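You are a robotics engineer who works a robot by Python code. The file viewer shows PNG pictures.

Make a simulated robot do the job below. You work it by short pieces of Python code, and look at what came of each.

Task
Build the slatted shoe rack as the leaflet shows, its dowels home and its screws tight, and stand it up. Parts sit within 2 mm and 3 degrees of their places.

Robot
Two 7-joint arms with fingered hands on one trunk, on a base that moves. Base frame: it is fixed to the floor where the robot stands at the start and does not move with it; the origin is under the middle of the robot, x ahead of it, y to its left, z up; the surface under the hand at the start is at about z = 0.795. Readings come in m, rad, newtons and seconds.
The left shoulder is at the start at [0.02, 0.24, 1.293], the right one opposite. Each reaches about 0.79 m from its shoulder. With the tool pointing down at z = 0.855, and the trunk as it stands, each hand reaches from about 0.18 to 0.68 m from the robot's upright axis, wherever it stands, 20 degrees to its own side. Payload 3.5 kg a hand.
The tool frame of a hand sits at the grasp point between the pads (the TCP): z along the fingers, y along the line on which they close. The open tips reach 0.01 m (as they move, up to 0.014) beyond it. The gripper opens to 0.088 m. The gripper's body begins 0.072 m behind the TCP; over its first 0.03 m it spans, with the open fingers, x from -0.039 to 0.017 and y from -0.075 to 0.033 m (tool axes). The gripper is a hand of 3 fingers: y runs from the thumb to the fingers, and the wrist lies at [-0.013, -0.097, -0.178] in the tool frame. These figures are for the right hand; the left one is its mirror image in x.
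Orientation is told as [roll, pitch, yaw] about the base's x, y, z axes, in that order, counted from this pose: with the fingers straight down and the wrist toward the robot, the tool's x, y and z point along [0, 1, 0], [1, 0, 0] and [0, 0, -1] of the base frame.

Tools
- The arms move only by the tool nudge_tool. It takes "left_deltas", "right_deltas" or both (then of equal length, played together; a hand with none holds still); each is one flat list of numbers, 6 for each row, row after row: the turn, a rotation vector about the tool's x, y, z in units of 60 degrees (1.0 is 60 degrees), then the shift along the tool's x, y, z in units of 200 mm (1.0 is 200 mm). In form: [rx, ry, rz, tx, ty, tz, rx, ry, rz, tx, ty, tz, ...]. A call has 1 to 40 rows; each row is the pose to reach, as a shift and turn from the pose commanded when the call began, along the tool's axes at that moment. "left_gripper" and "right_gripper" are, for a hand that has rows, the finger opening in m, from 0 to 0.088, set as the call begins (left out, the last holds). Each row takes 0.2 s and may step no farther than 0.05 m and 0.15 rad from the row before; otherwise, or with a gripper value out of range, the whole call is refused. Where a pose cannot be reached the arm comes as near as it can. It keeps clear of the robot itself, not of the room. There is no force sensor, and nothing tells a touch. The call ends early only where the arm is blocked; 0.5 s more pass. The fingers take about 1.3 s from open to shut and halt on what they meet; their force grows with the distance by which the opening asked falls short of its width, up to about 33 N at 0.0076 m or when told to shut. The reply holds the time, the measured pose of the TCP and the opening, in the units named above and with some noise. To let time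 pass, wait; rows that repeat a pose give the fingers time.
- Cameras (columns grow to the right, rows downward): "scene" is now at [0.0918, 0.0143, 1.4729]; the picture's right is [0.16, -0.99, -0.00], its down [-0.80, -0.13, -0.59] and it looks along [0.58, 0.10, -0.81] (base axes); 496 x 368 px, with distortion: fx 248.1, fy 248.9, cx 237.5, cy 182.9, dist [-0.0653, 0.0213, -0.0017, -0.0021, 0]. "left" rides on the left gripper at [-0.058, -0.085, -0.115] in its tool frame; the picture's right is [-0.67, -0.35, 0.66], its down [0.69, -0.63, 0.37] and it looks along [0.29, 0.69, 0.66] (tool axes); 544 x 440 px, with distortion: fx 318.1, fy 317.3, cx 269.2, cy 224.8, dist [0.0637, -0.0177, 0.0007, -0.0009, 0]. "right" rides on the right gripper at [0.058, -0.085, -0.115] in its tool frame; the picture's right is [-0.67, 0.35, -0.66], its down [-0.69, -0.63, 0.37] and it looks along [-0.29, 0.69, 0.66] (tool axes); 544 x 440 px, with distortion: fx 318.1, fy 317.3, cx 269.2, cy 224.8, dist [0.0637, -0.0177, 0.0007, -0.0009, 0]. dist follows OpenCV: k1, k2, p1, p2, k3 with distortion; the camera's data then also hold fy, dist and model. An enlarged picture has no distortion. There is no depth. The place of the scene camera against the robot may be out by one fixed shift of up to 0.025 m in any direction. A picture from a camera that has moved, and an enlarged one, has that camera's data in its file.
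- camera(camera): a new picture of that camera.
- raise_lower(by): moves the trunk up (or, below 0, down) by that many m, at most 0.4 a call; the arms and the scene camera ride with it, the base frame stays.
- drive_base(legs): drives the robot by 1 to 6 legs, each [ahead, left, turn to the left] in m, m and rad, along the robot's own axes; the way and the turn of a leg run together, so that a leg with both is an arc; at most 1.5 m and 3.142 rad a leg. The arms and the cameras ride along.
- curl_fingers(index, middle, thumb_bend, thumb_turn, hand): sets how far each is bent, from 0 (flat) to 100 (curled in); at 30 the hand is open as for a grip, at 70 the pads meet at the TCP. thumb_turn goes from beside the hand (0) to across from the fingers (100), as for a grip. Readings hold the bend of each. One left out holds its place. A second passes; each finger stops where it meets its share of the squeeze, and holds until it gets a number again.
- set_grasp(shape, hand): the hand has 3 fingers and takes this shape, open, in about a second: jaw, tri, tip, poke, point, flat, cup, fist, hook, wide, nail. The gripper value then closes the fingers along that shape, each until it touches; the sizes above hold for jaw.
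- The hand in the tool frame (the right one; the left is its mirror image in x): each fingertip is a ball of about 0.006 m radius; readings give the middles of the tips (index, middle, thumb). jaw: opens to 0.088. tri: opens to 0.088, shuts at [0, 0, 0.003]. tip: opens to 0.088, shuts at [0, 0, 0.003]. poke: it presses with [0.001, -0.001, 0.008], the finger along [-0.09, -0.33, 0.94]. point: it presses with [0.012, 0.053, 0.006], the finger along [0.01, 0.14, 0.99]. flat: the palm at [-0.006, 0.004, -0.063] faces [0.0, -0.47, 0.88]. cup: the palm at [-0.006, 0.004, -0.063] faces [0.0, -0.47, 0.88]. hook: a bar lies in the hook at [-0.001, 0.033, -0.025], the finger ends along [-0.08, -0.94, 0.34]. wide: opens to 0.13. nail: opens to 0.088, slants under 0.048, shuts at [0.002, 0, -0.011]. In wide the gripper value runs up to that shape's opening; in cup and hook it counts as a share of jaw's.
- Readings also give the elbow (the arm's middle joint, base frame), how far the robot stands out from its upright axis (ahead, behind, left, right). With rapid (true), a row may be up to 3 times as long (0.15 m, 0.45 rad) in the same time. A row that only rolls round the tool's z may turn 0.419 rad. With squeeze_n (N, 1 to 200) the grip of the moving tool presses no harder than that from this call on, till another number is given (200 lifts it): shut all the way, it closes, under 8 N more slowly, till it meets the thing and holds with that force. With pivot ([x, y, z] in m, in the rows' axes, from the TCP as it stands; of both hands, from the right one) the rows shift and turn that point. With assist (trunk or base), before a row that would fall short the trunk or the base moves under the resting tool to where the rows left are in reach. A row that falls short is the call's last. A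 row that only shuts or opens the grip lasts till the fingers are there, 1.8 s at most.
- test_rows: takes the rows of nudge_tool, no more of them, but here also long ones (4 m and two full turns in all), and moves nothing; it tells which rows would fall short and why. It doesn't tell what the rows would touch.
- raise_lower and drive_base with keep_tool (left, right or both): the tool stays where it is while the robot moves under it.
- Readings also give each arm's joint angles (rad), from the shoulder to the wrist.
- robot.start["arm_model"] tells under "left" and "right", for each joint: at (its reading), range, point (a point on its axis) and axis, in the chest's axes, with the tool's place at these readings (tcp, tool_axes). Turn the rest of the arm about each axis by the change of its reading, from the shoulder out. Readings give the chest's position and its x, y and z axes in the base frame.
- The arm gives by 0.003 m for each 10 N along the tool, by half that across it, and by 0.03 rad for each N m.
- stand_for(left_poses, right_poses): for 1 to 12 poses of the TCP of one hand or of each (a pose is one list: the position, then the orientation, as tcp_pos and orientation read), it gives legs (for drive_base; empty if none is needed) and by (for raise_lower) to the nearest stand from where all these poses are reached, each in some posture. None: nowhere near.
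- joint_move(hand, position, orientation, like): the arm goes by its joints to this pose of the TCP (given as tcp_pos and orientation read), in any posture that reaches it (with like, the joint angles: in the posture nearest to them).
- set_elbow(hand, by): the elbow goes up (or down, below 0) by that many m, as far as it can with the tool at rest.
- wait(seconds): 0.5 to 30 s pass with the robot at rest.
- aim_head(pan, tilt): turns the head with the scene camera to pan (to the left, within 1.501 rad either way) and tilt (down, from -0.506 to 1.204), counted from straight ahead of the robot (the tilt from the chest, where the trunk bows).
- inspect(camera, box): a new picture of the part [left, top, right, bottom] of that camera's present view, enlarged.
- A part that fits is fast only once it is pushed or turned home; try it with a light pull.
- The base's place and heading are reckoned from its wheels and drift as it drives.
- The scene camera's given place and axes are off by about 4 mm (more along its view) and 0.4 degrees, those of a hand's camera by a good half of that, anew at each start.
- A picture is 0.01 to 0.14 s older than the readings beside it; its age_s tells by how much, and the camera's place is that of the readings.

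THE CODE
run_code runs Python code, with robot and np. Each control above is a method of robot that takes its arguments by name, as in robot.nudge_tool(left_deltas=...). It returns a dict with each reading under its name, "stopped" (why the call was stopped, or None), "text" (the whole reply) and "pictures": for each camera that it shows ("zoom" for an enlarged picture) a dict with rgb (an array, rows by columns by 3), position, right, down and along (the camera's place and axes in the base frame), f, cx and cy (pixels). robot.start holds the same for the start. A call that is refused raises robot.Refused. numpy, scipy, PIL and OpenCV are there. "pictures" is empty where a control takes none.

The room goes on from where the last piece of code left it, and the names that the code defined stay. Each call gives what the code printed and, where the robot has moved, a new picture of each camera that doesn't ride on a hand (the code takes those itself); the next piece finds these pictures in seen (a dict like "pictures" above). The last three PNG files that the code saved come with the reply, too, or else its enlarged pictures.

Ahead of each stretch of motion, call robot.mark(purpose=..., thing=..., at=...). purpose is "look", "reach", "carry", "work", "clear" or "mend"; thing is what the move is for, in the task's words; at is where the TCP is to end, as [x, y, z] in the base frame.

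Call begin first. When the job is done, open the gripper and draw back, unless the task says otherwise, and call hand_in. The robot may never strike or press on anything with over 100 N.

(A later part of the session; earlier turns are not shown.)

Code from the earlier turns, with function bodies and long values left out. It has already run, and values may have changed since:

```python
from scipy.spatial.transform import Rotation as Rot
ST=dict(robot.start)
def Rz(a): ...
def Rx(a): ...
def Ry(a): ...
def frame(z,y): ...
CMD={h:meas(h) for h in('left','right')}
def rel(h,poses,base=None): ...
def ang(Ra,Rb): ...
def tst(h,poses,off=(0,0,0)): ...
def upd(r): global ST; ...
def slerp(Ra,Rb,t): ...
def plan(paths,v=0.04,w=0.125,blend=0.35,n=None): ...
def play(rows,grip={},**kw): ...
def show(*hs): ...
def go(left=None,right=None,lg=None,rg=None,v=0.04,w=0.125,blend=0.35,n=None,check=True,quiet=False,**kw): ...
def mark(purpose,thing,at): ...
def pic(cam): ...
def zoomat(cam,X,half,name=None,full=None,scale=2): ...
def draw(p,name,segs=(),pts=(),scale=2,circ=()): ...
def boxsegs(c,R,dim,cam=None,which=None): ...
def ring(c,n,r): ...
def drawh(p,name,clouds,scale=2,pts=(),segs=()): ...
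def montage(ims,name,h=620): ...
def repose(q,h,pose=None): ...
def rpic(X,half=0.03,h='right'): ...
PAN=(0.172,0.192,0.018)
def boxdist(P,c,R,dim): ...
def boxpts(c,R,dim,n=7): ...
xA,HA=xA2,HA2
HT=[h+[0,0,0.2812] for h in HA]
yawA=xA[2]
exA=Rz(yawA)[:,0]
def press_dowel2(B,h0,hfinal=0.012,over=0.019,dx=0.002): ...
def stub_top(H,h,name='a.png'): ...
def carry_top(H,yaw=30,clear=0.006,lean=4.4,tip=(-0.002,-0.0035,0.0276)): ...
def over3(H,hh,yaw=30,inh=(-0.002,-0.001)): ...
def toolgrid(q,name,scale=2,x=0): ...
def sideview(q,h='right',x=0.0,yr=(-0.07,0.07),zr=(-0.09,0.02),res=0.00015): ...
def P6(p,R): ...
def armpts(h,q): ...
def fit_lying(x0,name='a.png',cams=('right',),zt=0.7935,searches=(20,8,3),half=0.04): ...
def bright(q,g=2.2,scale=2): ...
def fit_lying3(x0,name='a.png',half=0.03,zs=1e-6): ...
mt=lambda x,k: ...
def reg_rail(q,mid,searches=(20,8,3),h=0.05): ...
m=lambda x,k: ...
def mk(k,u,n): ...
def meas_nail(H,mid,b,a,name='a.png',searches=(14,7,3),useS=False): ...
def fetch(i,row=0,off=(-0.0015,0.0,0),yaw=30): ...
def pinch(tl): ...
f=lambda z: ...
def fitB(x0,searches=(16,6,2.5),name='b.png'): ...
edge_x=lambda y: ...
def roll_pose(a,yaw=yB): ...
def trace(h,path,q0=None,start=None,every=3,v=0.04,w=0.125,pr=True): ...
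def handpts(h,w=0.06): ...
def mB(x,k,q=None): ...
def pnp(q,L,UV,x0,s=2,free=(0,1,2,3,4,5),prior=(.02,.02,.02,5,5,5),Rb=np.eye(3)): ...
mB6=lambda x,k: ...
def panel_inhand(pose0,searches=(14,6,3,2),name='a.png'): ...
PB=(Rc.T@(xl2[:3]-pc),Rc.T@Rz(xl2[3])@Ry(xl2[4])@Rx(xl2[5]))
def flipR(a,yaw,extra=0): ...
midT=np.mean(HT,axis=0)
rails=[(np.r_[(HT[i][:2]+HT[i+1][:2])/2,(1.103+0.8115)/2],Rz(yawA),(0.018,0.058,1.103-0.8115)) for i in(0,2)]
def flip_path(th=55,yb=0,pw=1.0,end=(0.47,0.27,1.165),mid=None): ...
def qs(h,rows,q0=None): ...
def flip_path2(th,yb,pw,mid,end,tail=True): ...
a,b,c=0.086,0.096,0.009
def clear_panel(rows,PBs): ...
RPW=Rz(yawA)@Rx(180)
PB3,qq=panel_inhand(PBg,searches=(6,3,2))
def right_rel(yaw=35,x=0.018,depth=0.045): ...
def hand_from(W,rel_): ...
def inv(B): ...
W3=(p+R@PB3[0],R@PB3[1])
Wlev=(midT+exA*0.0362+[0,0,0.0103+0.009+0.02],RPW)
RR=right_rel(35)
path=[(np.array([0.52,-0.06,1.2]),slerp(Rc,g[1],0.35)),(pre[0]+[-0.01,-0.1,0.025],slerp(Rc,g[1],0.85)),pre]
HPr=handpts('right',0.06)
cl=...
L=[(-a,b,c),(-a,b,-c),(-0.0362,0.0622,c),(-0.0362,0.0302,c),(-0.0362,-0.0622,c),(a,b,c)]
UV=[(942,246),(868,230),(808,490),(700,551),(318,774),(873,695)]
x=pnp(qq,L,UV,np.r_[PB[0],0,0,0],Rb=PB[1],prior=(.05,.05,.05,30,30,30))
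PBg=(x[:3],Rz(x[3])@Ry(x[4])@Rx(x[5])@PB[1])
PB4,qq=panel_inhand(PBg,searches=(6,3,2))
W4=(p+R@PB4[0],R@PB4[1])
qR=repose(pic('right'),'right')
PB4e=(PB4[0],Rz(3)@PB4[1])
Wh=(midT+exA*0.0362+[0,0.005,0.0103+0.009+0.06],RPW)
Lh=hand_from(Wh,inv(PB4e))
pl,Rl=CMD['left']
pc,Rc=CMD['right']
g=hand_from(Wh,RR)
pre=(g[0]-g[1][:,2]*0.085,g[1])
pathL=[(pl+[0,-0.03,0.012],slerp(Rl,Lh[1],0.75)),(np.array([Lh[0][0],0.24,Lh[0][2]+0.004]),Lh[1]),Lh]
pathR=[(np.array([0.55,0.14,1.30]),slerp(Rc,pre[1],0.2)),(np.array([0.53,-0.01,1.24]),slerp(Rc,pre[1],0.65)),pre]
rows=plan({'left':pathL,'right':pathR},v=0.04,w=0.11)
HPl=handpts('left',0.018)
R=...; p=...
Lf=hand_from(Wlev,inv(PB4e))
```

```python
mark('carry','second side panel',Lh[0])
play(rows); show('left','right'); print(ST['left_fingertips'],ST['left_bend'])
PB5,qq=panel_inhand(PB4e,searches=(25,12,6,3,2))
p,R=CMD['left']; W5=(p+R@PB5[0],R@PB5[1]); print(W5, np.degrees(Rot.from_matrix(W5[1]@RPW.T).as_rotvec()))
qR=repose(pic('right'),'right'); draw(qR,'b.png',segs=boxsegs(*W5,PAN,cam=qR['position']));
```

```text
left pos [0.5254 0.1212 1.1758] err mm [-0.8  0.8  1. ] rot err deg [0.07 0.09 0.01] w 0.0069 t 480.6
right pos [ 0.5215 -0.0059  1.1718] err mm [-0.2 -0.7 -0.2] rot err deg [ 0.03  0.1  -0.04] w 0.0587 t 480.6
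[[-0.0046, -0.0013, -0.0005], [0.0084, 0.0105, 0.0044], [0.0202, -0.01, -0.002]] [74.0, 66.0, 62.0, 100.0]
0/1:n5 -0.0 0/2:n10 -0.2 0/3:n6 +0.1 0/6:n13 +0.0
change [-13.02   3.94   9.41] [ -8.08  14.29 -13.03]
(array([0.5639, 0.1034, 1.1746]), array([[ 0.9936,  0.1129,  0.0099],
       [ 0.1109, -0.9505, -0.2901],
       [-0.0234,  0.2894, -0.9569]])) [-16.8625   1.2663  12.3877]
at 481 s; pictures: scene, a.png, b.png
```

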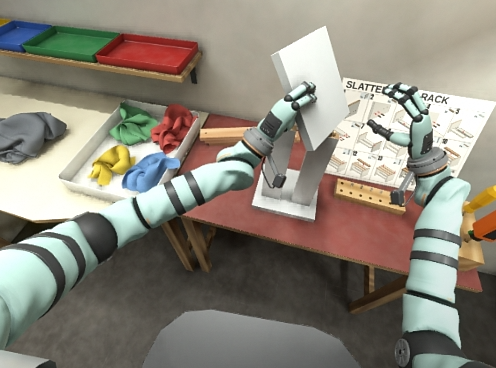

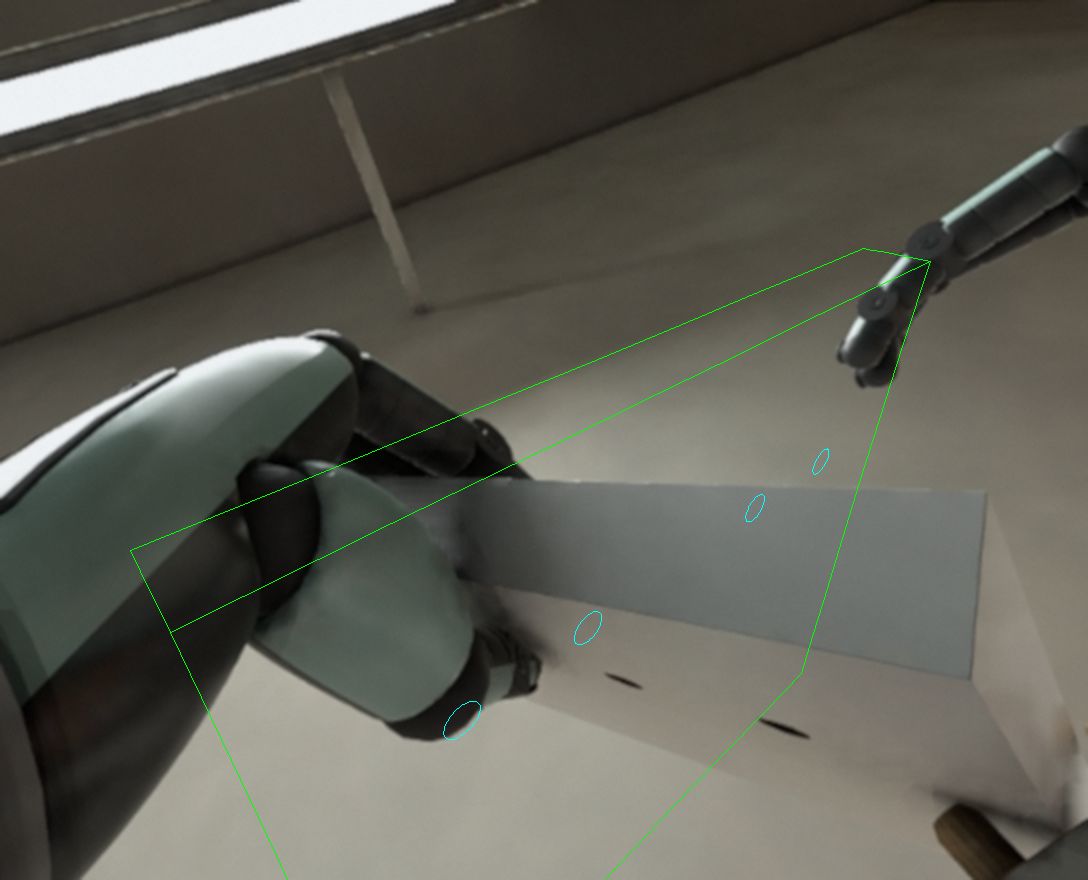

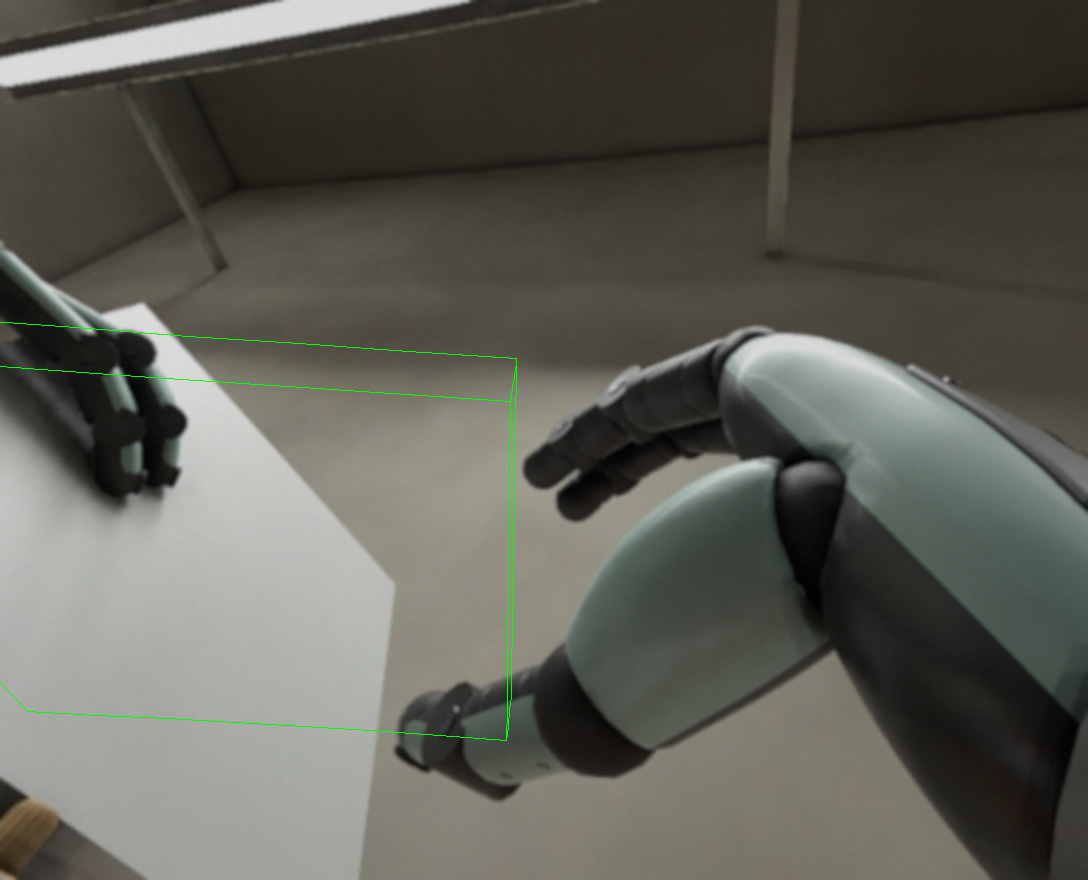

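```python
qq=repose(pic('left'),'left',(np.zeros(3),np.eye(3)))
L=[(-a,b,-c),(-a,b,c),(-0.0362,0.0622,c),(-0.0362,0.0302,c)]
UV=[(986,491),(972,679),(783,728),(623,680)]
x=pnp(qq,L,UV,np.r_[0.01,-0.008,0.03,50,0,5],Rb=PB[1],prior=(.02,.02,.02,30,30,30)); print(x)
PBg=(x[:3],Rz(x[3])@Ry(x[4])@Rx(x[5])@PB[1])
PB5,qq=panel_inhand(PBg,searches=(10,6,3,2))
print(PB5, np.degrees(Rot.from_matrix(PB5[1]@PB[1].T).as_rotvec()))
print([np.round(PB5[1].T@(np.array(t)-PB5[0]),4) for t in ST['left_fingertips']])
p,R=CMD['left']; W5=(p+R@PB5[0],R@PB5[1]); print('world',W5); print('gravity in tool',R.T@[0,0,-1],'in panel',W5[1].T@[0,0,-1])
qR=repose(pic('right'),'right'); draw(qR,'b.png',segs=boxsegs(*W5,PAN,cam=qR['position']))
qs_=zoomat('scene',[0.54,0.11,1.0],0.25); draw(qs_,'c.png',segs=boxsegs(*W5,PAN,cam=qs_['position'])+boxsegs(np.r_[xA[:2],0.8025],Rz(yawA),PAN,cam=qs_['position']))
P=boxpts(*W5,PAN,60); print([boxdist(P,*r).min() for r in rails],ST['clock'])
```

```text
res [ 0.6 -0.2 -0.4  0.2 -1.  -0.9  0.8  1.2]
[ 0.0211 -0.0044  0.0361 45.7188  0.488  10.5792]
0/0:n6 +0.1 0/1:n10 -0.0 0/2:n7 -0.3 0/3:n23 +0.3 0/5:n13 -0.3 0/6:n24 +0.2 0/7:n24 +0.2
change [-0.59  0.7   6.1 ] [1.73 0.63 1.39]
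(array([ 0.0205, -0.0037,  0.0422]), array([[ 0.1582, -0.6787,  0.7171],
       [-0.1413, -0.7344, -0.6639],
       [ 0.9772,  0.0037, -0.2122]])) [11.6709  4.7165 46.9607]
[array([-0.0461,  0.0151, -0.0105]), array([-0.0409, -0.0024, -0.0101]), array([-0.0424,  0.0047,  0.0133])]
world (array([0.5718, 0.109 , 1.176 ]), array([[ 0.8632, -0.3356,  0.3772],
       [-0.5003, -0.4674,  0.7289],
       [-0.0683, -0.8179, -0.5713]]))
gravity in tool [-0.1346 -0.9896 -0.0514] in panel [0.0683 0.8179 0.5713]
[np.float64(0.04649990754247909), np.float64(-0.007888275871186182)] 480.6
at 481 s; pictures: a.png, b.png, c.png
```

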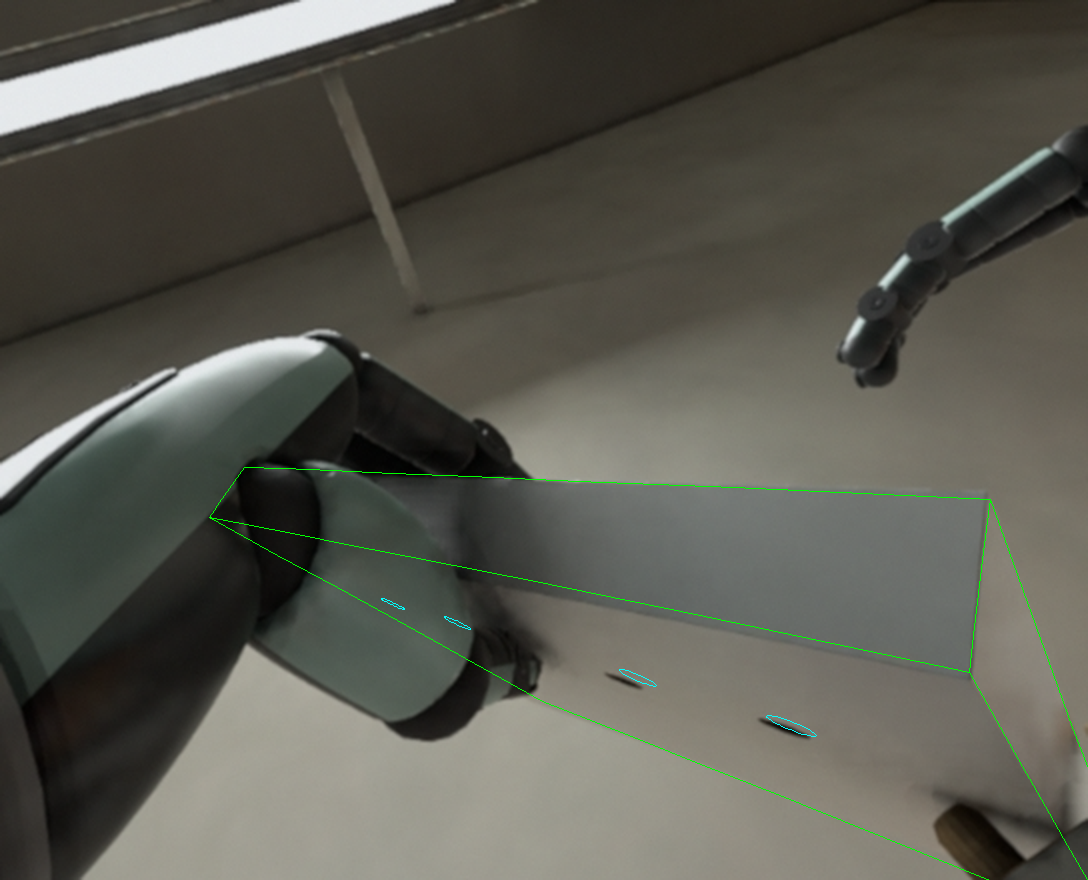

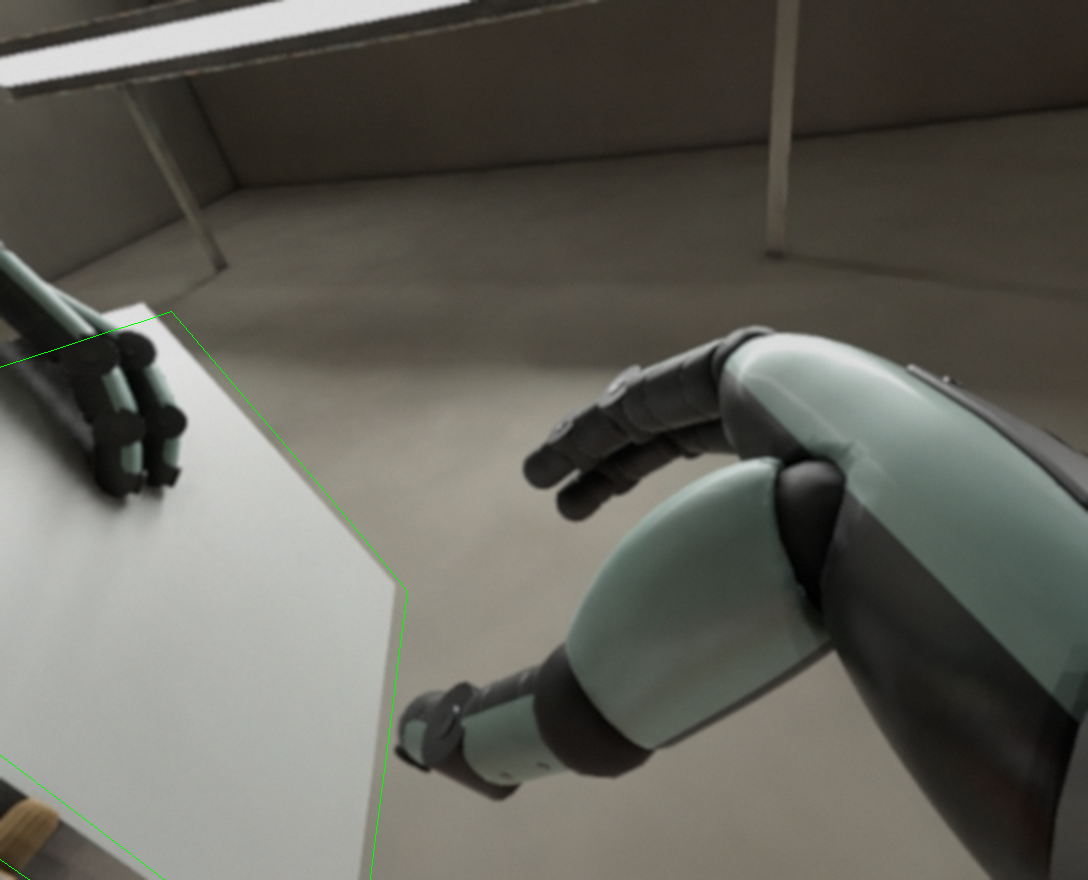

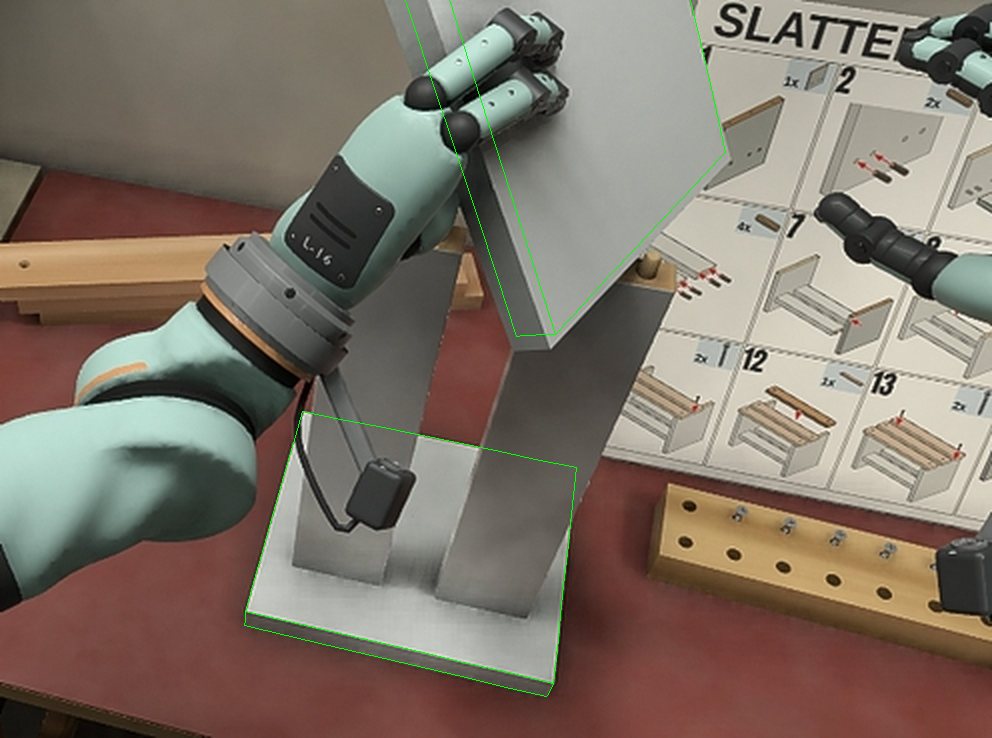

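```python
qLw=repose(pic('left'),'left'); qR=repose(pic('right'),'right'); qS=zoomat('scene',[0.56,0.11,1.16],0.16)
p,R=CMD['left']; W5=(p+R@PBg[0],R@PBg[1])
drawh(qS,'c.png',[],segs=boxsegs(*W5,PAN,cam=qS['position']))
rs=[]
for i in(0,2): rs+=boxsegs(np.r_[(HT[i][:2]+HT[i+1][:2])/2,1.0927-0.03],Rz(yawA),(0.018,0.058,0.06),cam=qR['position'])
qR2=rpic([0.53,0.075,1.10],0.05); 
drawh(qR2,'b.png',[ring(h+[0,0,0.0103],[0,0,1],0.003) for h in HT],segs=boxsegs(*W5,PAN,cam=qR['position'])+rs)
drawh(qLw,'a.png',[ring(h+[0,0,0.0103],[0,0,1],0.003) for h in HT],segs=boxsegs(*W5,PAN,cam=qLw['position'])); print(W5)
```

```text
(array([0.5677, 0.1134, 1.1751]), array([[ 0.8553, -0.338 ,  0.3927],
       [-0.5163, -0.4913,  0.7015],
       [-0.0442, -0.8027, -0.5947]]))
at 481 s; pictures: c.png, b.png, a.png
```

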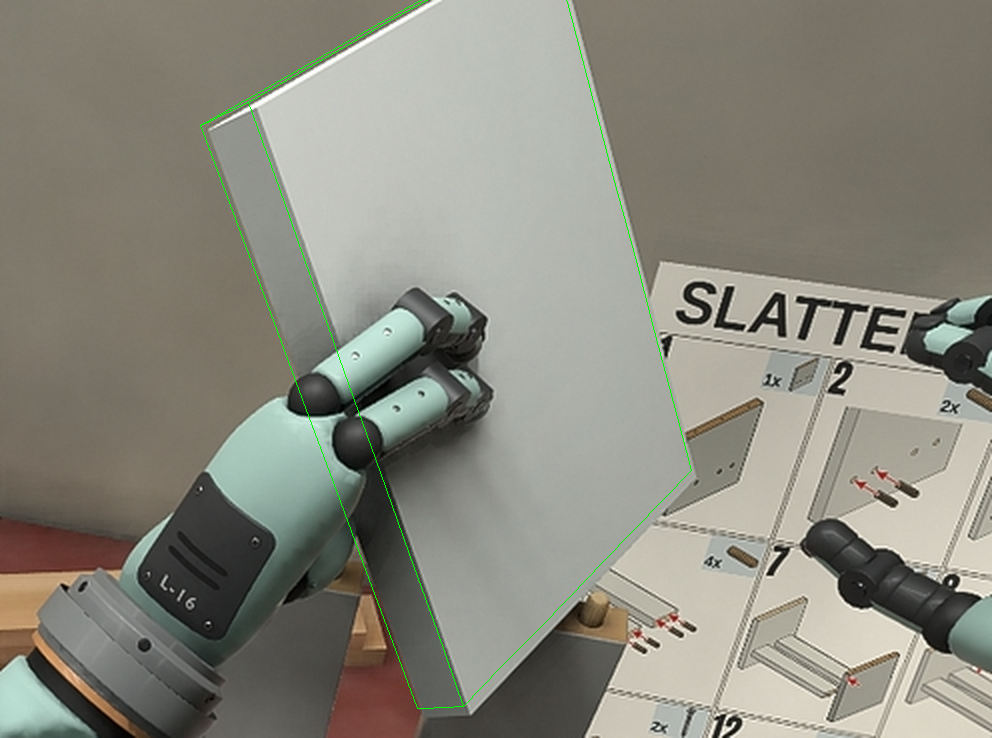

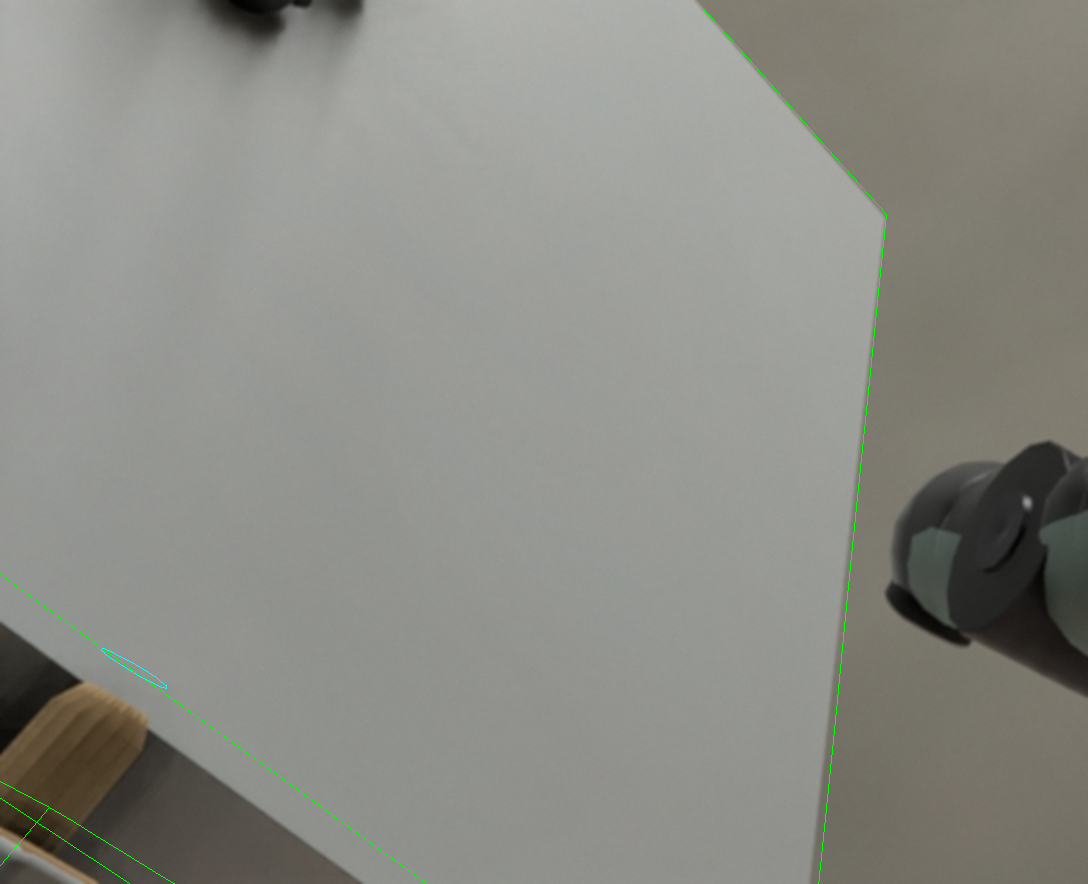

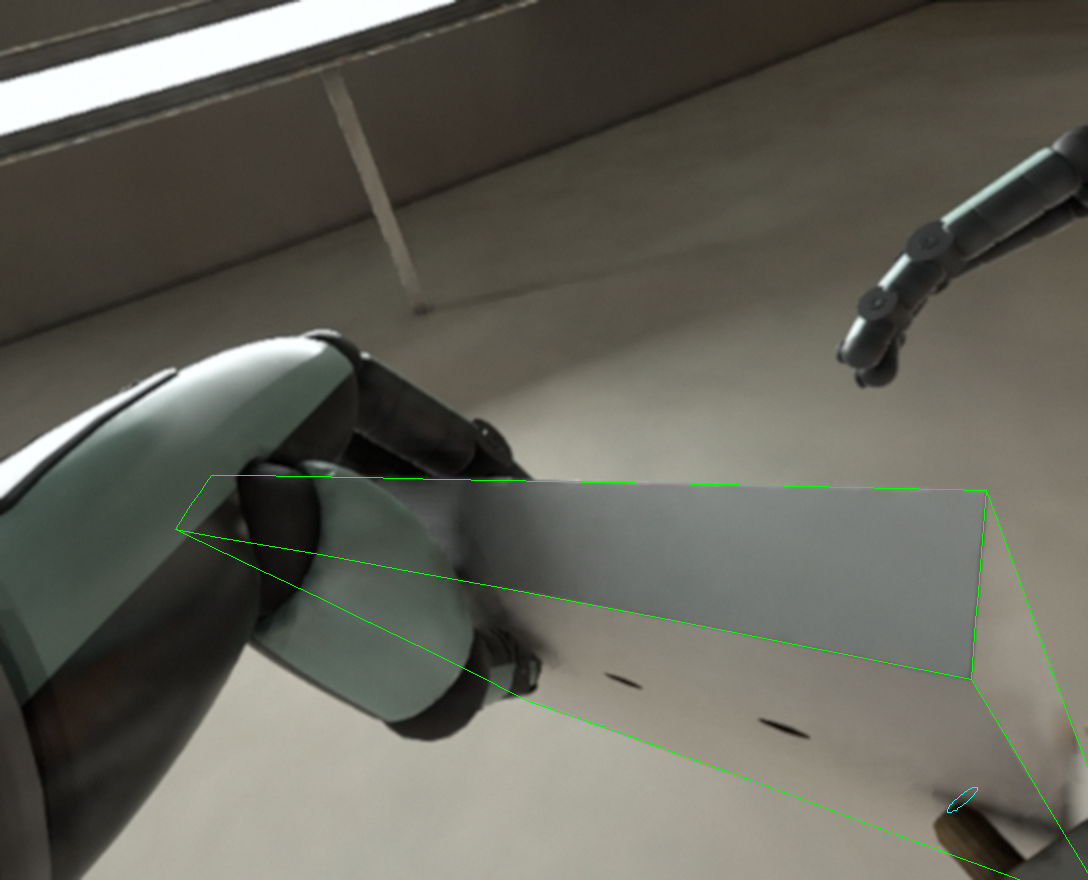

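```python
def handballs(h,w):
    s=1 if h=='right' else -1; a_=w/2+0.006; B=[]
    def cap(p,q,r0,r1,n=5):
        for t in np.linspace(0,1,n): B.append(np.r_[np.array(p)*(1-t)+np.array(q)*t,r0*(1-t)+r1*t])
    for x0,x1 in((0.005,0.011),(-0.009,-0.014)):
        cap((x0,a_,0.003),(x1,0.6*a_+0.021,-0.032),0.0065,0.008); cap((x1,0.6*a_+0.021,-0.032),(x1,0.022,-0.072),0.008,0.009)
    cap((0,-a_,0.002),(0,-0.6*a_-0.018,-0.042),0.0065,0.009); cap((0,-0.6*a_-0.018,-0.042),(-0.003,-0.04,-0.075),0.011,0.016)
    cap((-0.008,0.012,-0.085),(-0.012,-0.05,-0.125),0.02,0.03); cap((-0.012,-0.06,-0.135),(-0.013,-0.097,-0.178),0.04,0.05,3)
    B.append(np.r_[0.058,-0.085,-0.115,0.022]); B=np.array(B); B[:,0]*=s; return B
def hclear(h,w,pose,box):
    B=handballs(h,w); d=boxdist(pose[0]+B[:,:3]@pose[1].T,*box)-B[:,3]; return int(round(1000*d.min())),int(d.argmin())
def hh(pl_,wl,pr_,wr):
    A=handballs('left',wl);B=handballs('right',wr); PA=pl_[0]+A[:,:3]@pl_[1].T; PB_=pr_[0]+B[:,:3]@pr_[1].T
    return int(1000*(np.linalg.norm(PA[:,None]-PB_[None],axis=2)-A[:,3][:,None]-B[:,3][None]).min())
def under(head,tilt=0): return Rz(head)@Ry(-tilt)@frame([1,0,0],[0,0,1])
Ri=under(65,8); TT=np.array([0,-0.0435,0.002]); pi_=np.array([0.581,0.073,1.073])-Ri@TT
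W5r=(W5[0]+[0,0,-0.003],W5[1])
path=[(pi_-Ri[:,2]*0.06+[0,0,0.004],Ri),(pi_,Ri)]
rows=plan({'right':path},v=0.03)['right']
for r_ in rows: print(np.round(r_[0],3),hclear('right',0.075,r_,(*W5r,PAN)),hclear('right',0.075,r_,rails[1]),hh(CMD['left'],0.018,r_,0.075))
print(tst('right',rows),qs('right',rows)[-1].round(2))
```

```text
[ 0.525 -0.003  1.165] (52, 20) (41, 20) 100
[0.533 0.001 1.15 ] (40, 20) (32, 20) 96
[0.544 0.007 1.129] (29, 20) (28, 20) 94
[0.557 0.022 1.113] (23, 20) (26, 20) 87
[0.568 0.045 1.114] (10, 20) (25, 23) 69
[0.575 0.059 1.115] (11, 21) (22, 25) 59
[0.578 0.066 1.116] (8, 10) (21, 26) 56
every row is in reach [ 0.75  0.05  0.37  0.66  2.84 -1.79 -1.42]
at 481 s; pictures: scene
```

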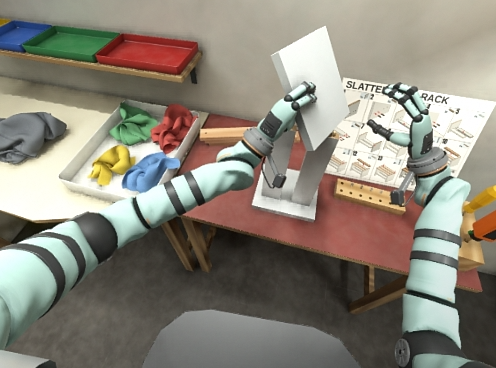

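```python
Cp=np.array([-0.039,0.005,0.0])
Rn=Ry(4)@PB[1]; PBn=(np.array([0,-0.002,0.003])-Rn@Cp,Rn)
Wh2=(midT+exA*0.0362+[0,0,0.0103+0.009+0.035],RPW); Ln=hand_from(Wh2,inv(PBn))
C0=W5[0]+W5[1]@Cp; C1=Wh2[0]+Wh2[1]@Cp; print(C0,C1,Ln)
pl,Rl=CMD['left']
def lev(s,up):
    Rp=slerp(W5[1],RPW,s); C=C0+(C1-C0)*s**2+[0,0,up]; W=(C-Rp@Cp,Rp)
    Lp=(pl+(C-C0)+s*((Ln[0]-C1)-(pl-C0)),slerp(Rl,Ln[1],s))
    Eg=W[0]+Rp@np.array([0.04-0.02*s,0.096,0.009])+[0,0,-0.003]; Rr_=under(65-15*s,8*(1-s))
    return W,Lp,(Eg-Rr_@np.array([0,-0.0365,-(0.022+0.02*s)]),Rr_)
S=[(0,0.0),(0,0.008),(0.04,0.017),(0.12,0.02),(0.22,0.02),(0.33,0.018),(0.44,0.015),(0.55,0.012),(0.66,0.009),(0.77,0.006),(0.87,0.003),(0.95,0.001),(1,0)]
LV=[lev(*s) for s in S]
for W,Lp,Rp in LV:
    P=boxpts(*W,PAN,40); print(np.round(Lp[0],3),np.round(Rp[0],3),'panel-rails',[int(1000*boxdist(P,*r).min()) for r in rails],'R-panel',hclear('right',0.075,Rp,(W[0]+[0,0,-0.003],W[1],PAN)),'R-rail',hclear('right',0.075,Rp,rails[1]),'L-rail',[hclear('left',0.018,Lp,r)[0] for r in rails],hh(Lp,0.018,Rp,0.075))
rowsI=rows
rr_=rowsI+[v[2] for v in LV]; ll_=[CMD['left']]*len(rowsI)+[v[1] for v in LV]
print(robot.test_rows(left_deltas=rel('left',ll_),right_deltas=rel('right',rr_))['text'][:300])
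print(qs('right',rr_)[[7,10,14,-1]].round(2),qs('left',ll_)[-1].round(2))
print([round(ang(u[1],v[1]),3) for u,v in zip(ll_[7:],ll_[8:])])
```

```text
[0.5326 0.1311 1.1728] [0.5262 0.1137 1.147 ] (array([0.5233, 0.1143, 1.149 ]), array([[ 0.1818, -0.0002,  0.9833],
       [ 0.9833,  0.0005, -0.1818],
       [-0.0005,  1.    ,  0.0003]]))
[0.526 0.12  1.175] [0.58  0.067 1.127] panel-rails [46, -8] R-panel (0, 22) R-rail (23, 26) L-rail [38, 52] 57
[0.526 0.12  1.183] [0.58  0.067 1.135] panel-rails [46, -1] R-panel (0, 22) R-rail (23, 26) L-rail [44, 59] 57
[0.526 0.121 1.192] [0.58  0.066 1.147] panel-rails [50, 8] R-panel (0, 22) R-rail (23, 26) L-rail [52, 67] 59
[0.527 0.121 1.194] [0.581 0.064 1.154] panel-rails [57, 16] R-panel (1, 22) R-rail (24, 26) L-rail [55, 69] 59
[0.527 0.122 1.194] [0.583 0.062 1.16 ] panel-rails [66, 21] R-panel (0, 23) R-rail (27, 26) L-rail [56, 68] 61
[0.527 0.122 1.19 ] [0.585 0.059 1.164] panel-rails [70, 24] R-panel (-1, 23) R-rail (30, 26) L-rail [54, 65] 64
[0.526 0.122 1.185] [0.587 0.057 1.167] panel-rails [70, 26] R-panel (-1, 23) R-rail (33, 26) L-rail [51, 60] 67
[0.526 0.121 1.179] [0.59  0.055 1.169] panel-rails [69, 28] R-panel (-1, 23) R-rail (36, 26) L-rail [47, 54] 71
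[0.526 0.12  1.173] [0.593 0.053 1.171] panel-rails [67, 30] R-panel (-1, 25) R-rail (36, 38) L-rail [43, 48] 76
[0.525 0.119 1.165] [0.596 0.052 1.172] panel-rails [63, 33] R-panel (-2, 25) R-rail (35, 38) L-rail [38, 41] 80
[0.524 0.117 1.158] [0.599 0.05  1.172] panel-rails [59, 36] R-panel (-3, 25) R-rail (34, 38) L-rail [33, 34] 81
[0.524 0.115 1.153] [0.601 0.05  1.172] panel-rails [48, 38] R-panel (-3, 25) R-rail (33, 38) L-rail [30, 28] 77
[0.523 0.114 1.149] [0.603 0.049 1.172] panel-rails [40, 40] R-panel (-3, 25) R-rail (32, 38) L-rail [28, 24] 74
every row is in reach
left fingertips at the last pose, as now bent (base frame): [[0.521, 0.109, 1.148], [0.528, 0.121, 1.159], [0.524, 0.134, 1.139]]
right fingertips at the last pose, as now bent (base frame): [[0.601, 0.054, 1.208], [0.612, 0.045, 1.209], [0.604, 0.05, 1.136]]
[[ 0.75  0.05  0.37  0.66  2.84 -1.79 -1.42]
 [ 0.71  0.03  0.35  0.84  2.77 -1.64 -1.39]
 [ 0.65  0.02  0.34  1.06  2.61 -1.41 -1.41]
 [ 0.61 -0.    0.34  1.19  2.42 -1.2  -1.46]] [ 0.35 -0.14 -0.57  1.46  0.61  0.73 -1.14]
[np.float64(0.0), np.float64(0.021), np.float64(0.043), np.float64(0.054), np.float64(0.059), np.float64(0.059), np.float64(0.059), np.float64(0.059), np.float64(0.059), np.float64(0.054), np.float64(0.043), np.float64(0.027)]
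at 481 s; pictures: scene
```

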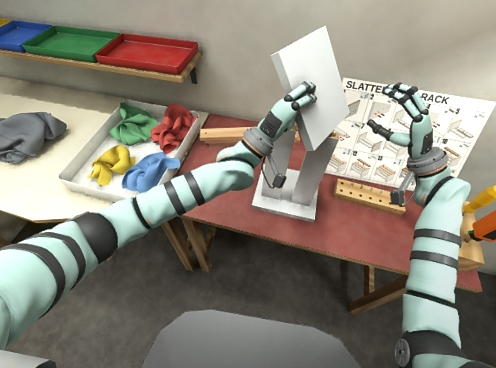

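```python
mark('mend','second side panel',pi_)
play({'right':rowsI},{'right':0.075}); show('right','left'); print(ST['left_fingertips'],ST['left_bend'],ST['right_fingertips'])
qLw=repose(pic('left'),'left'); qR=repose(pic('right'),'right'); qS=zoomat('scene',[0.56,0.09,1.14],0.16)
montage([draw(q_,None,segs=boxsegs(*W5,PAN,cam=q_['position'])) for q_ in (qLw,qR)],'a.png',h=740)
draw(qS,'b.png',segs=boxsegs(*W5,PAN,cam=qS['position']));
```

```text
right pos [0.5779 0.0651 1.1152] err mm [ 0.3 -0.6 -0.6] rot err deg [-0.    0.1  -0.19] w 0.0733 t 483.1
left pos [0.5246 0.1208 1.1753] err mm [-1.6  0.4  0.5] rot err deg [ 0.3  -0.04 -0.04] w 0.0053 t 483.1
[[-0.0047, 0.0014, 0.0006], [0.009, 0.0113, 0.0039], [0.016, -0.0123, -0.0011]] [72.0, 64.0, 61.0, 100.0] [[0.0057, 0.0424, 0.0034], [-0.0089, 0.0431, 0.0033], [0.0, -0.0435, 0.0017]]
at 483 s; pictures: scene, a.png, b.png
```

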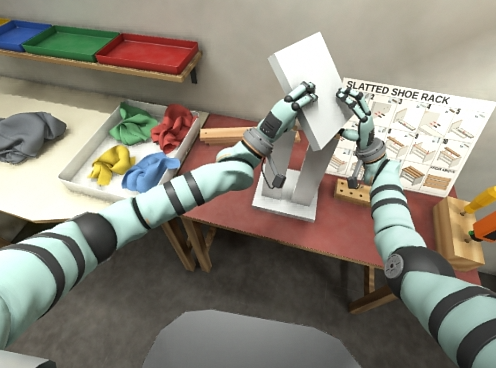

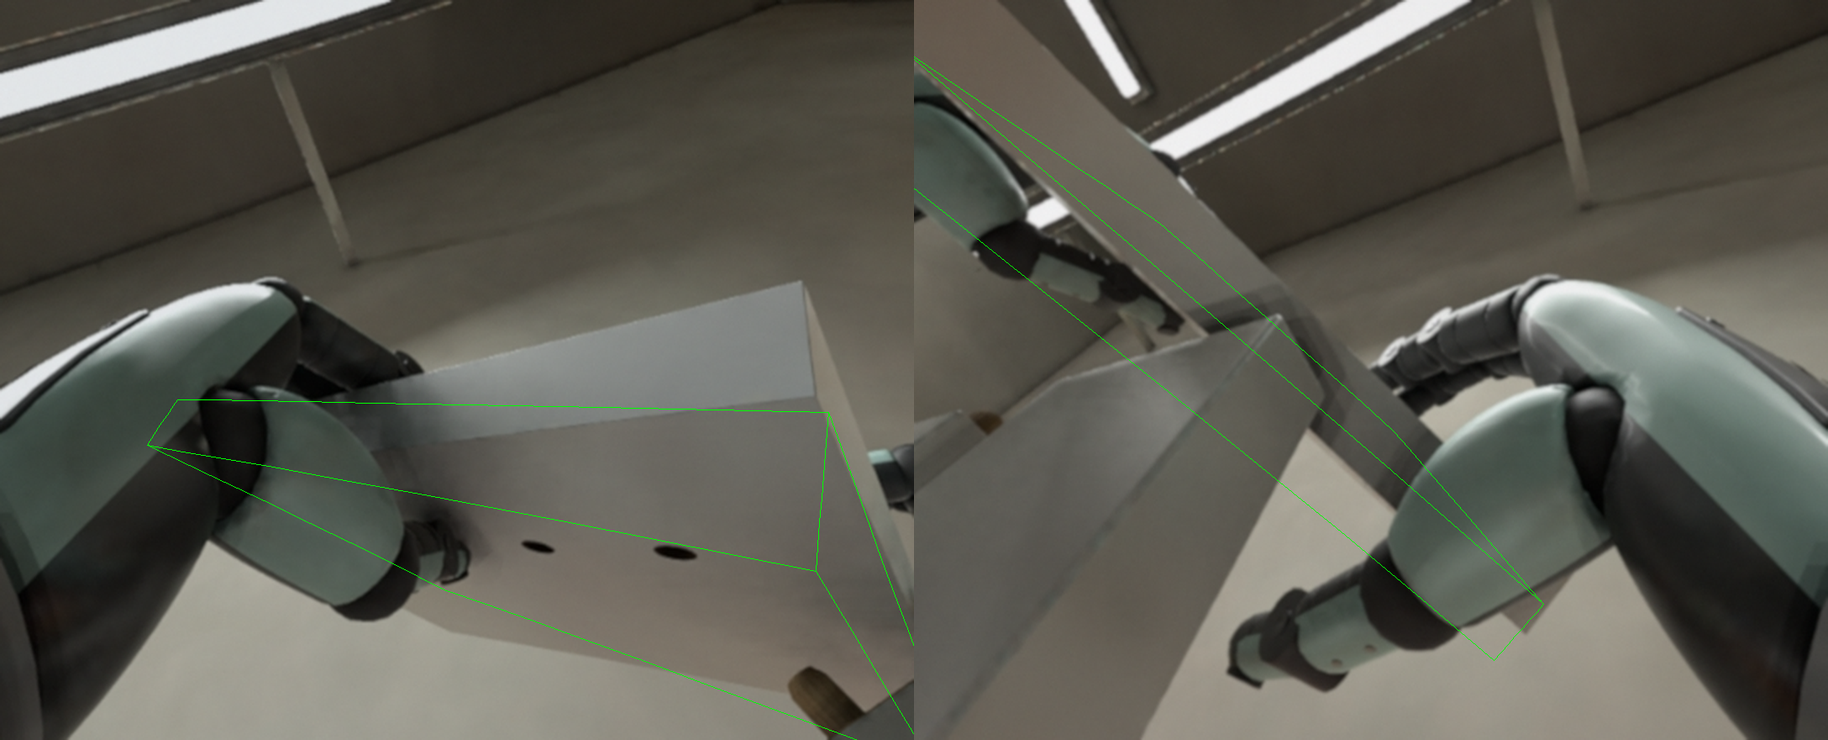

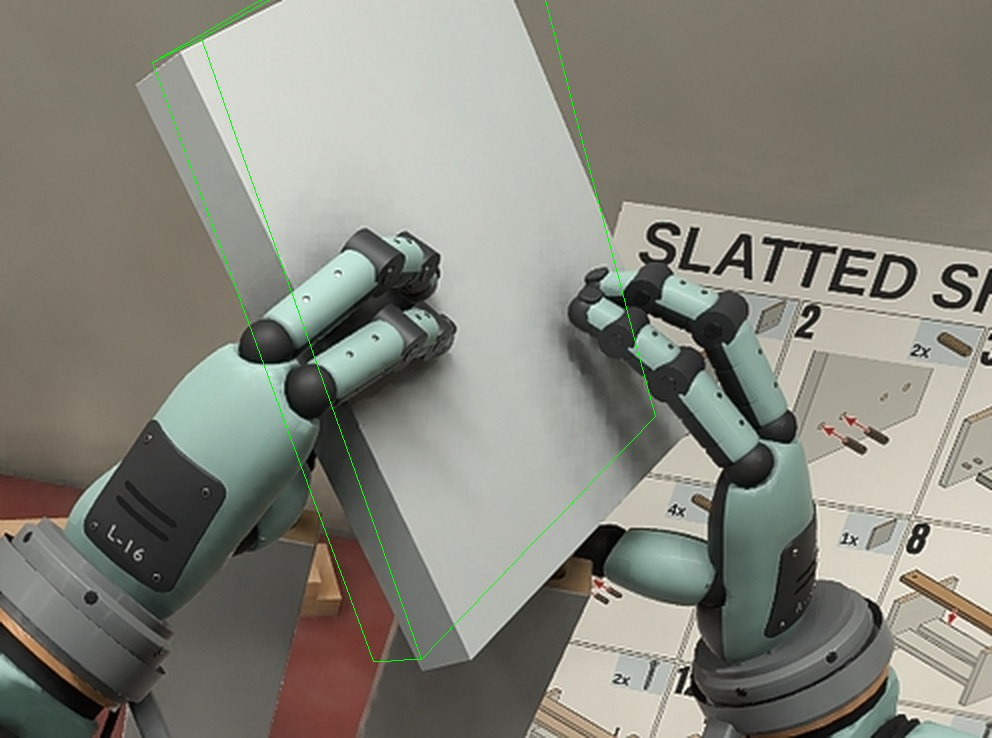

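```python
qq=repose(pic('left'),'left',(np.zeros(3),np.eye(3))); k=880/740
L=[(-a,b,-c),(-a,b,c),(-0.0362,0.0622,c),(-0.0362,0.0302,c),(a,-b,c)]
UV=np.array([(802,281),(815,396),(675,552),(538,547),(452,632)])*k
x=pnp(qq,L,UV,np.r_[0.01,-0.008,0.03,35,0,5],Rb=PB[1],prior=(.02,.02,.02,30,30,30)); print(x)
PB6=(x[:3],Rz(x[3])@Ry(x[4])@Rx(x[5])@PB[1])
print([np.round(PB6[1].T@(np.array(t)-PB6[0]),4) for t in ST['left_fingertips']])
p,R=CMD['left']; W6=(p+R@PB6[0],R@PB6[1]); print('world',W6,np.degrees(np.arccos(-W6[1][2,2])))
montage([draw(q_,None,segs=boxsegs(*W6,PAN,cam=q_['position'])) for q_ in (qLw,qR)],'a.png',h=740)
draw(qS,'b.png',segs=boxsegs(*W6,PAN,cam=qS['position']))
print(hclear('right',0.075,CMD['right'],(W6[0]+[0,0,-0.003],W6[1],PAN)),[boxdist(h+[0,0,0.0103],*W6,PAN) for h in HT])
p2,R2=CMD['right']; print([np.round(W6[1].T@(p2+R2@np.array(t)-W6[0]),4) for t in ST['right_fingertips']])
```

```text
res [-0.2 -0.2  0.3 -0.1 -1.4  0.4  1.3  0.3 -0.  -0.3]
[ 0.0193 -0.0059  0.0376 36.2016  0.1867 12.4271]
[array([-0.0406,  0.0145, -0.0116]), array([-0.0372, -0.0024, -0.0122]), array([-0.0372,  0.0059,  0.0115])]
world (array([0.5678, 0.1112, 1.1734]), array([[ 0.8527, -0.427 ,  0.3011],
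       [-0.5136, -0.5795,  0.6328],
       [-0.0957, -0.6942, -0.7134]])) 44.489865180400955
(4, 10) [array([0.0754]), array([0.0542]), array([0.0143]), array([0.0037])]
[array([ 0.0278,  0.0353, -0.0168]), array([ 0.0422,  0.0329, -0.0173]), array([0.0405, 0.0865, 0.0513])]
at 483 s; pictures: a.png, b.png
```

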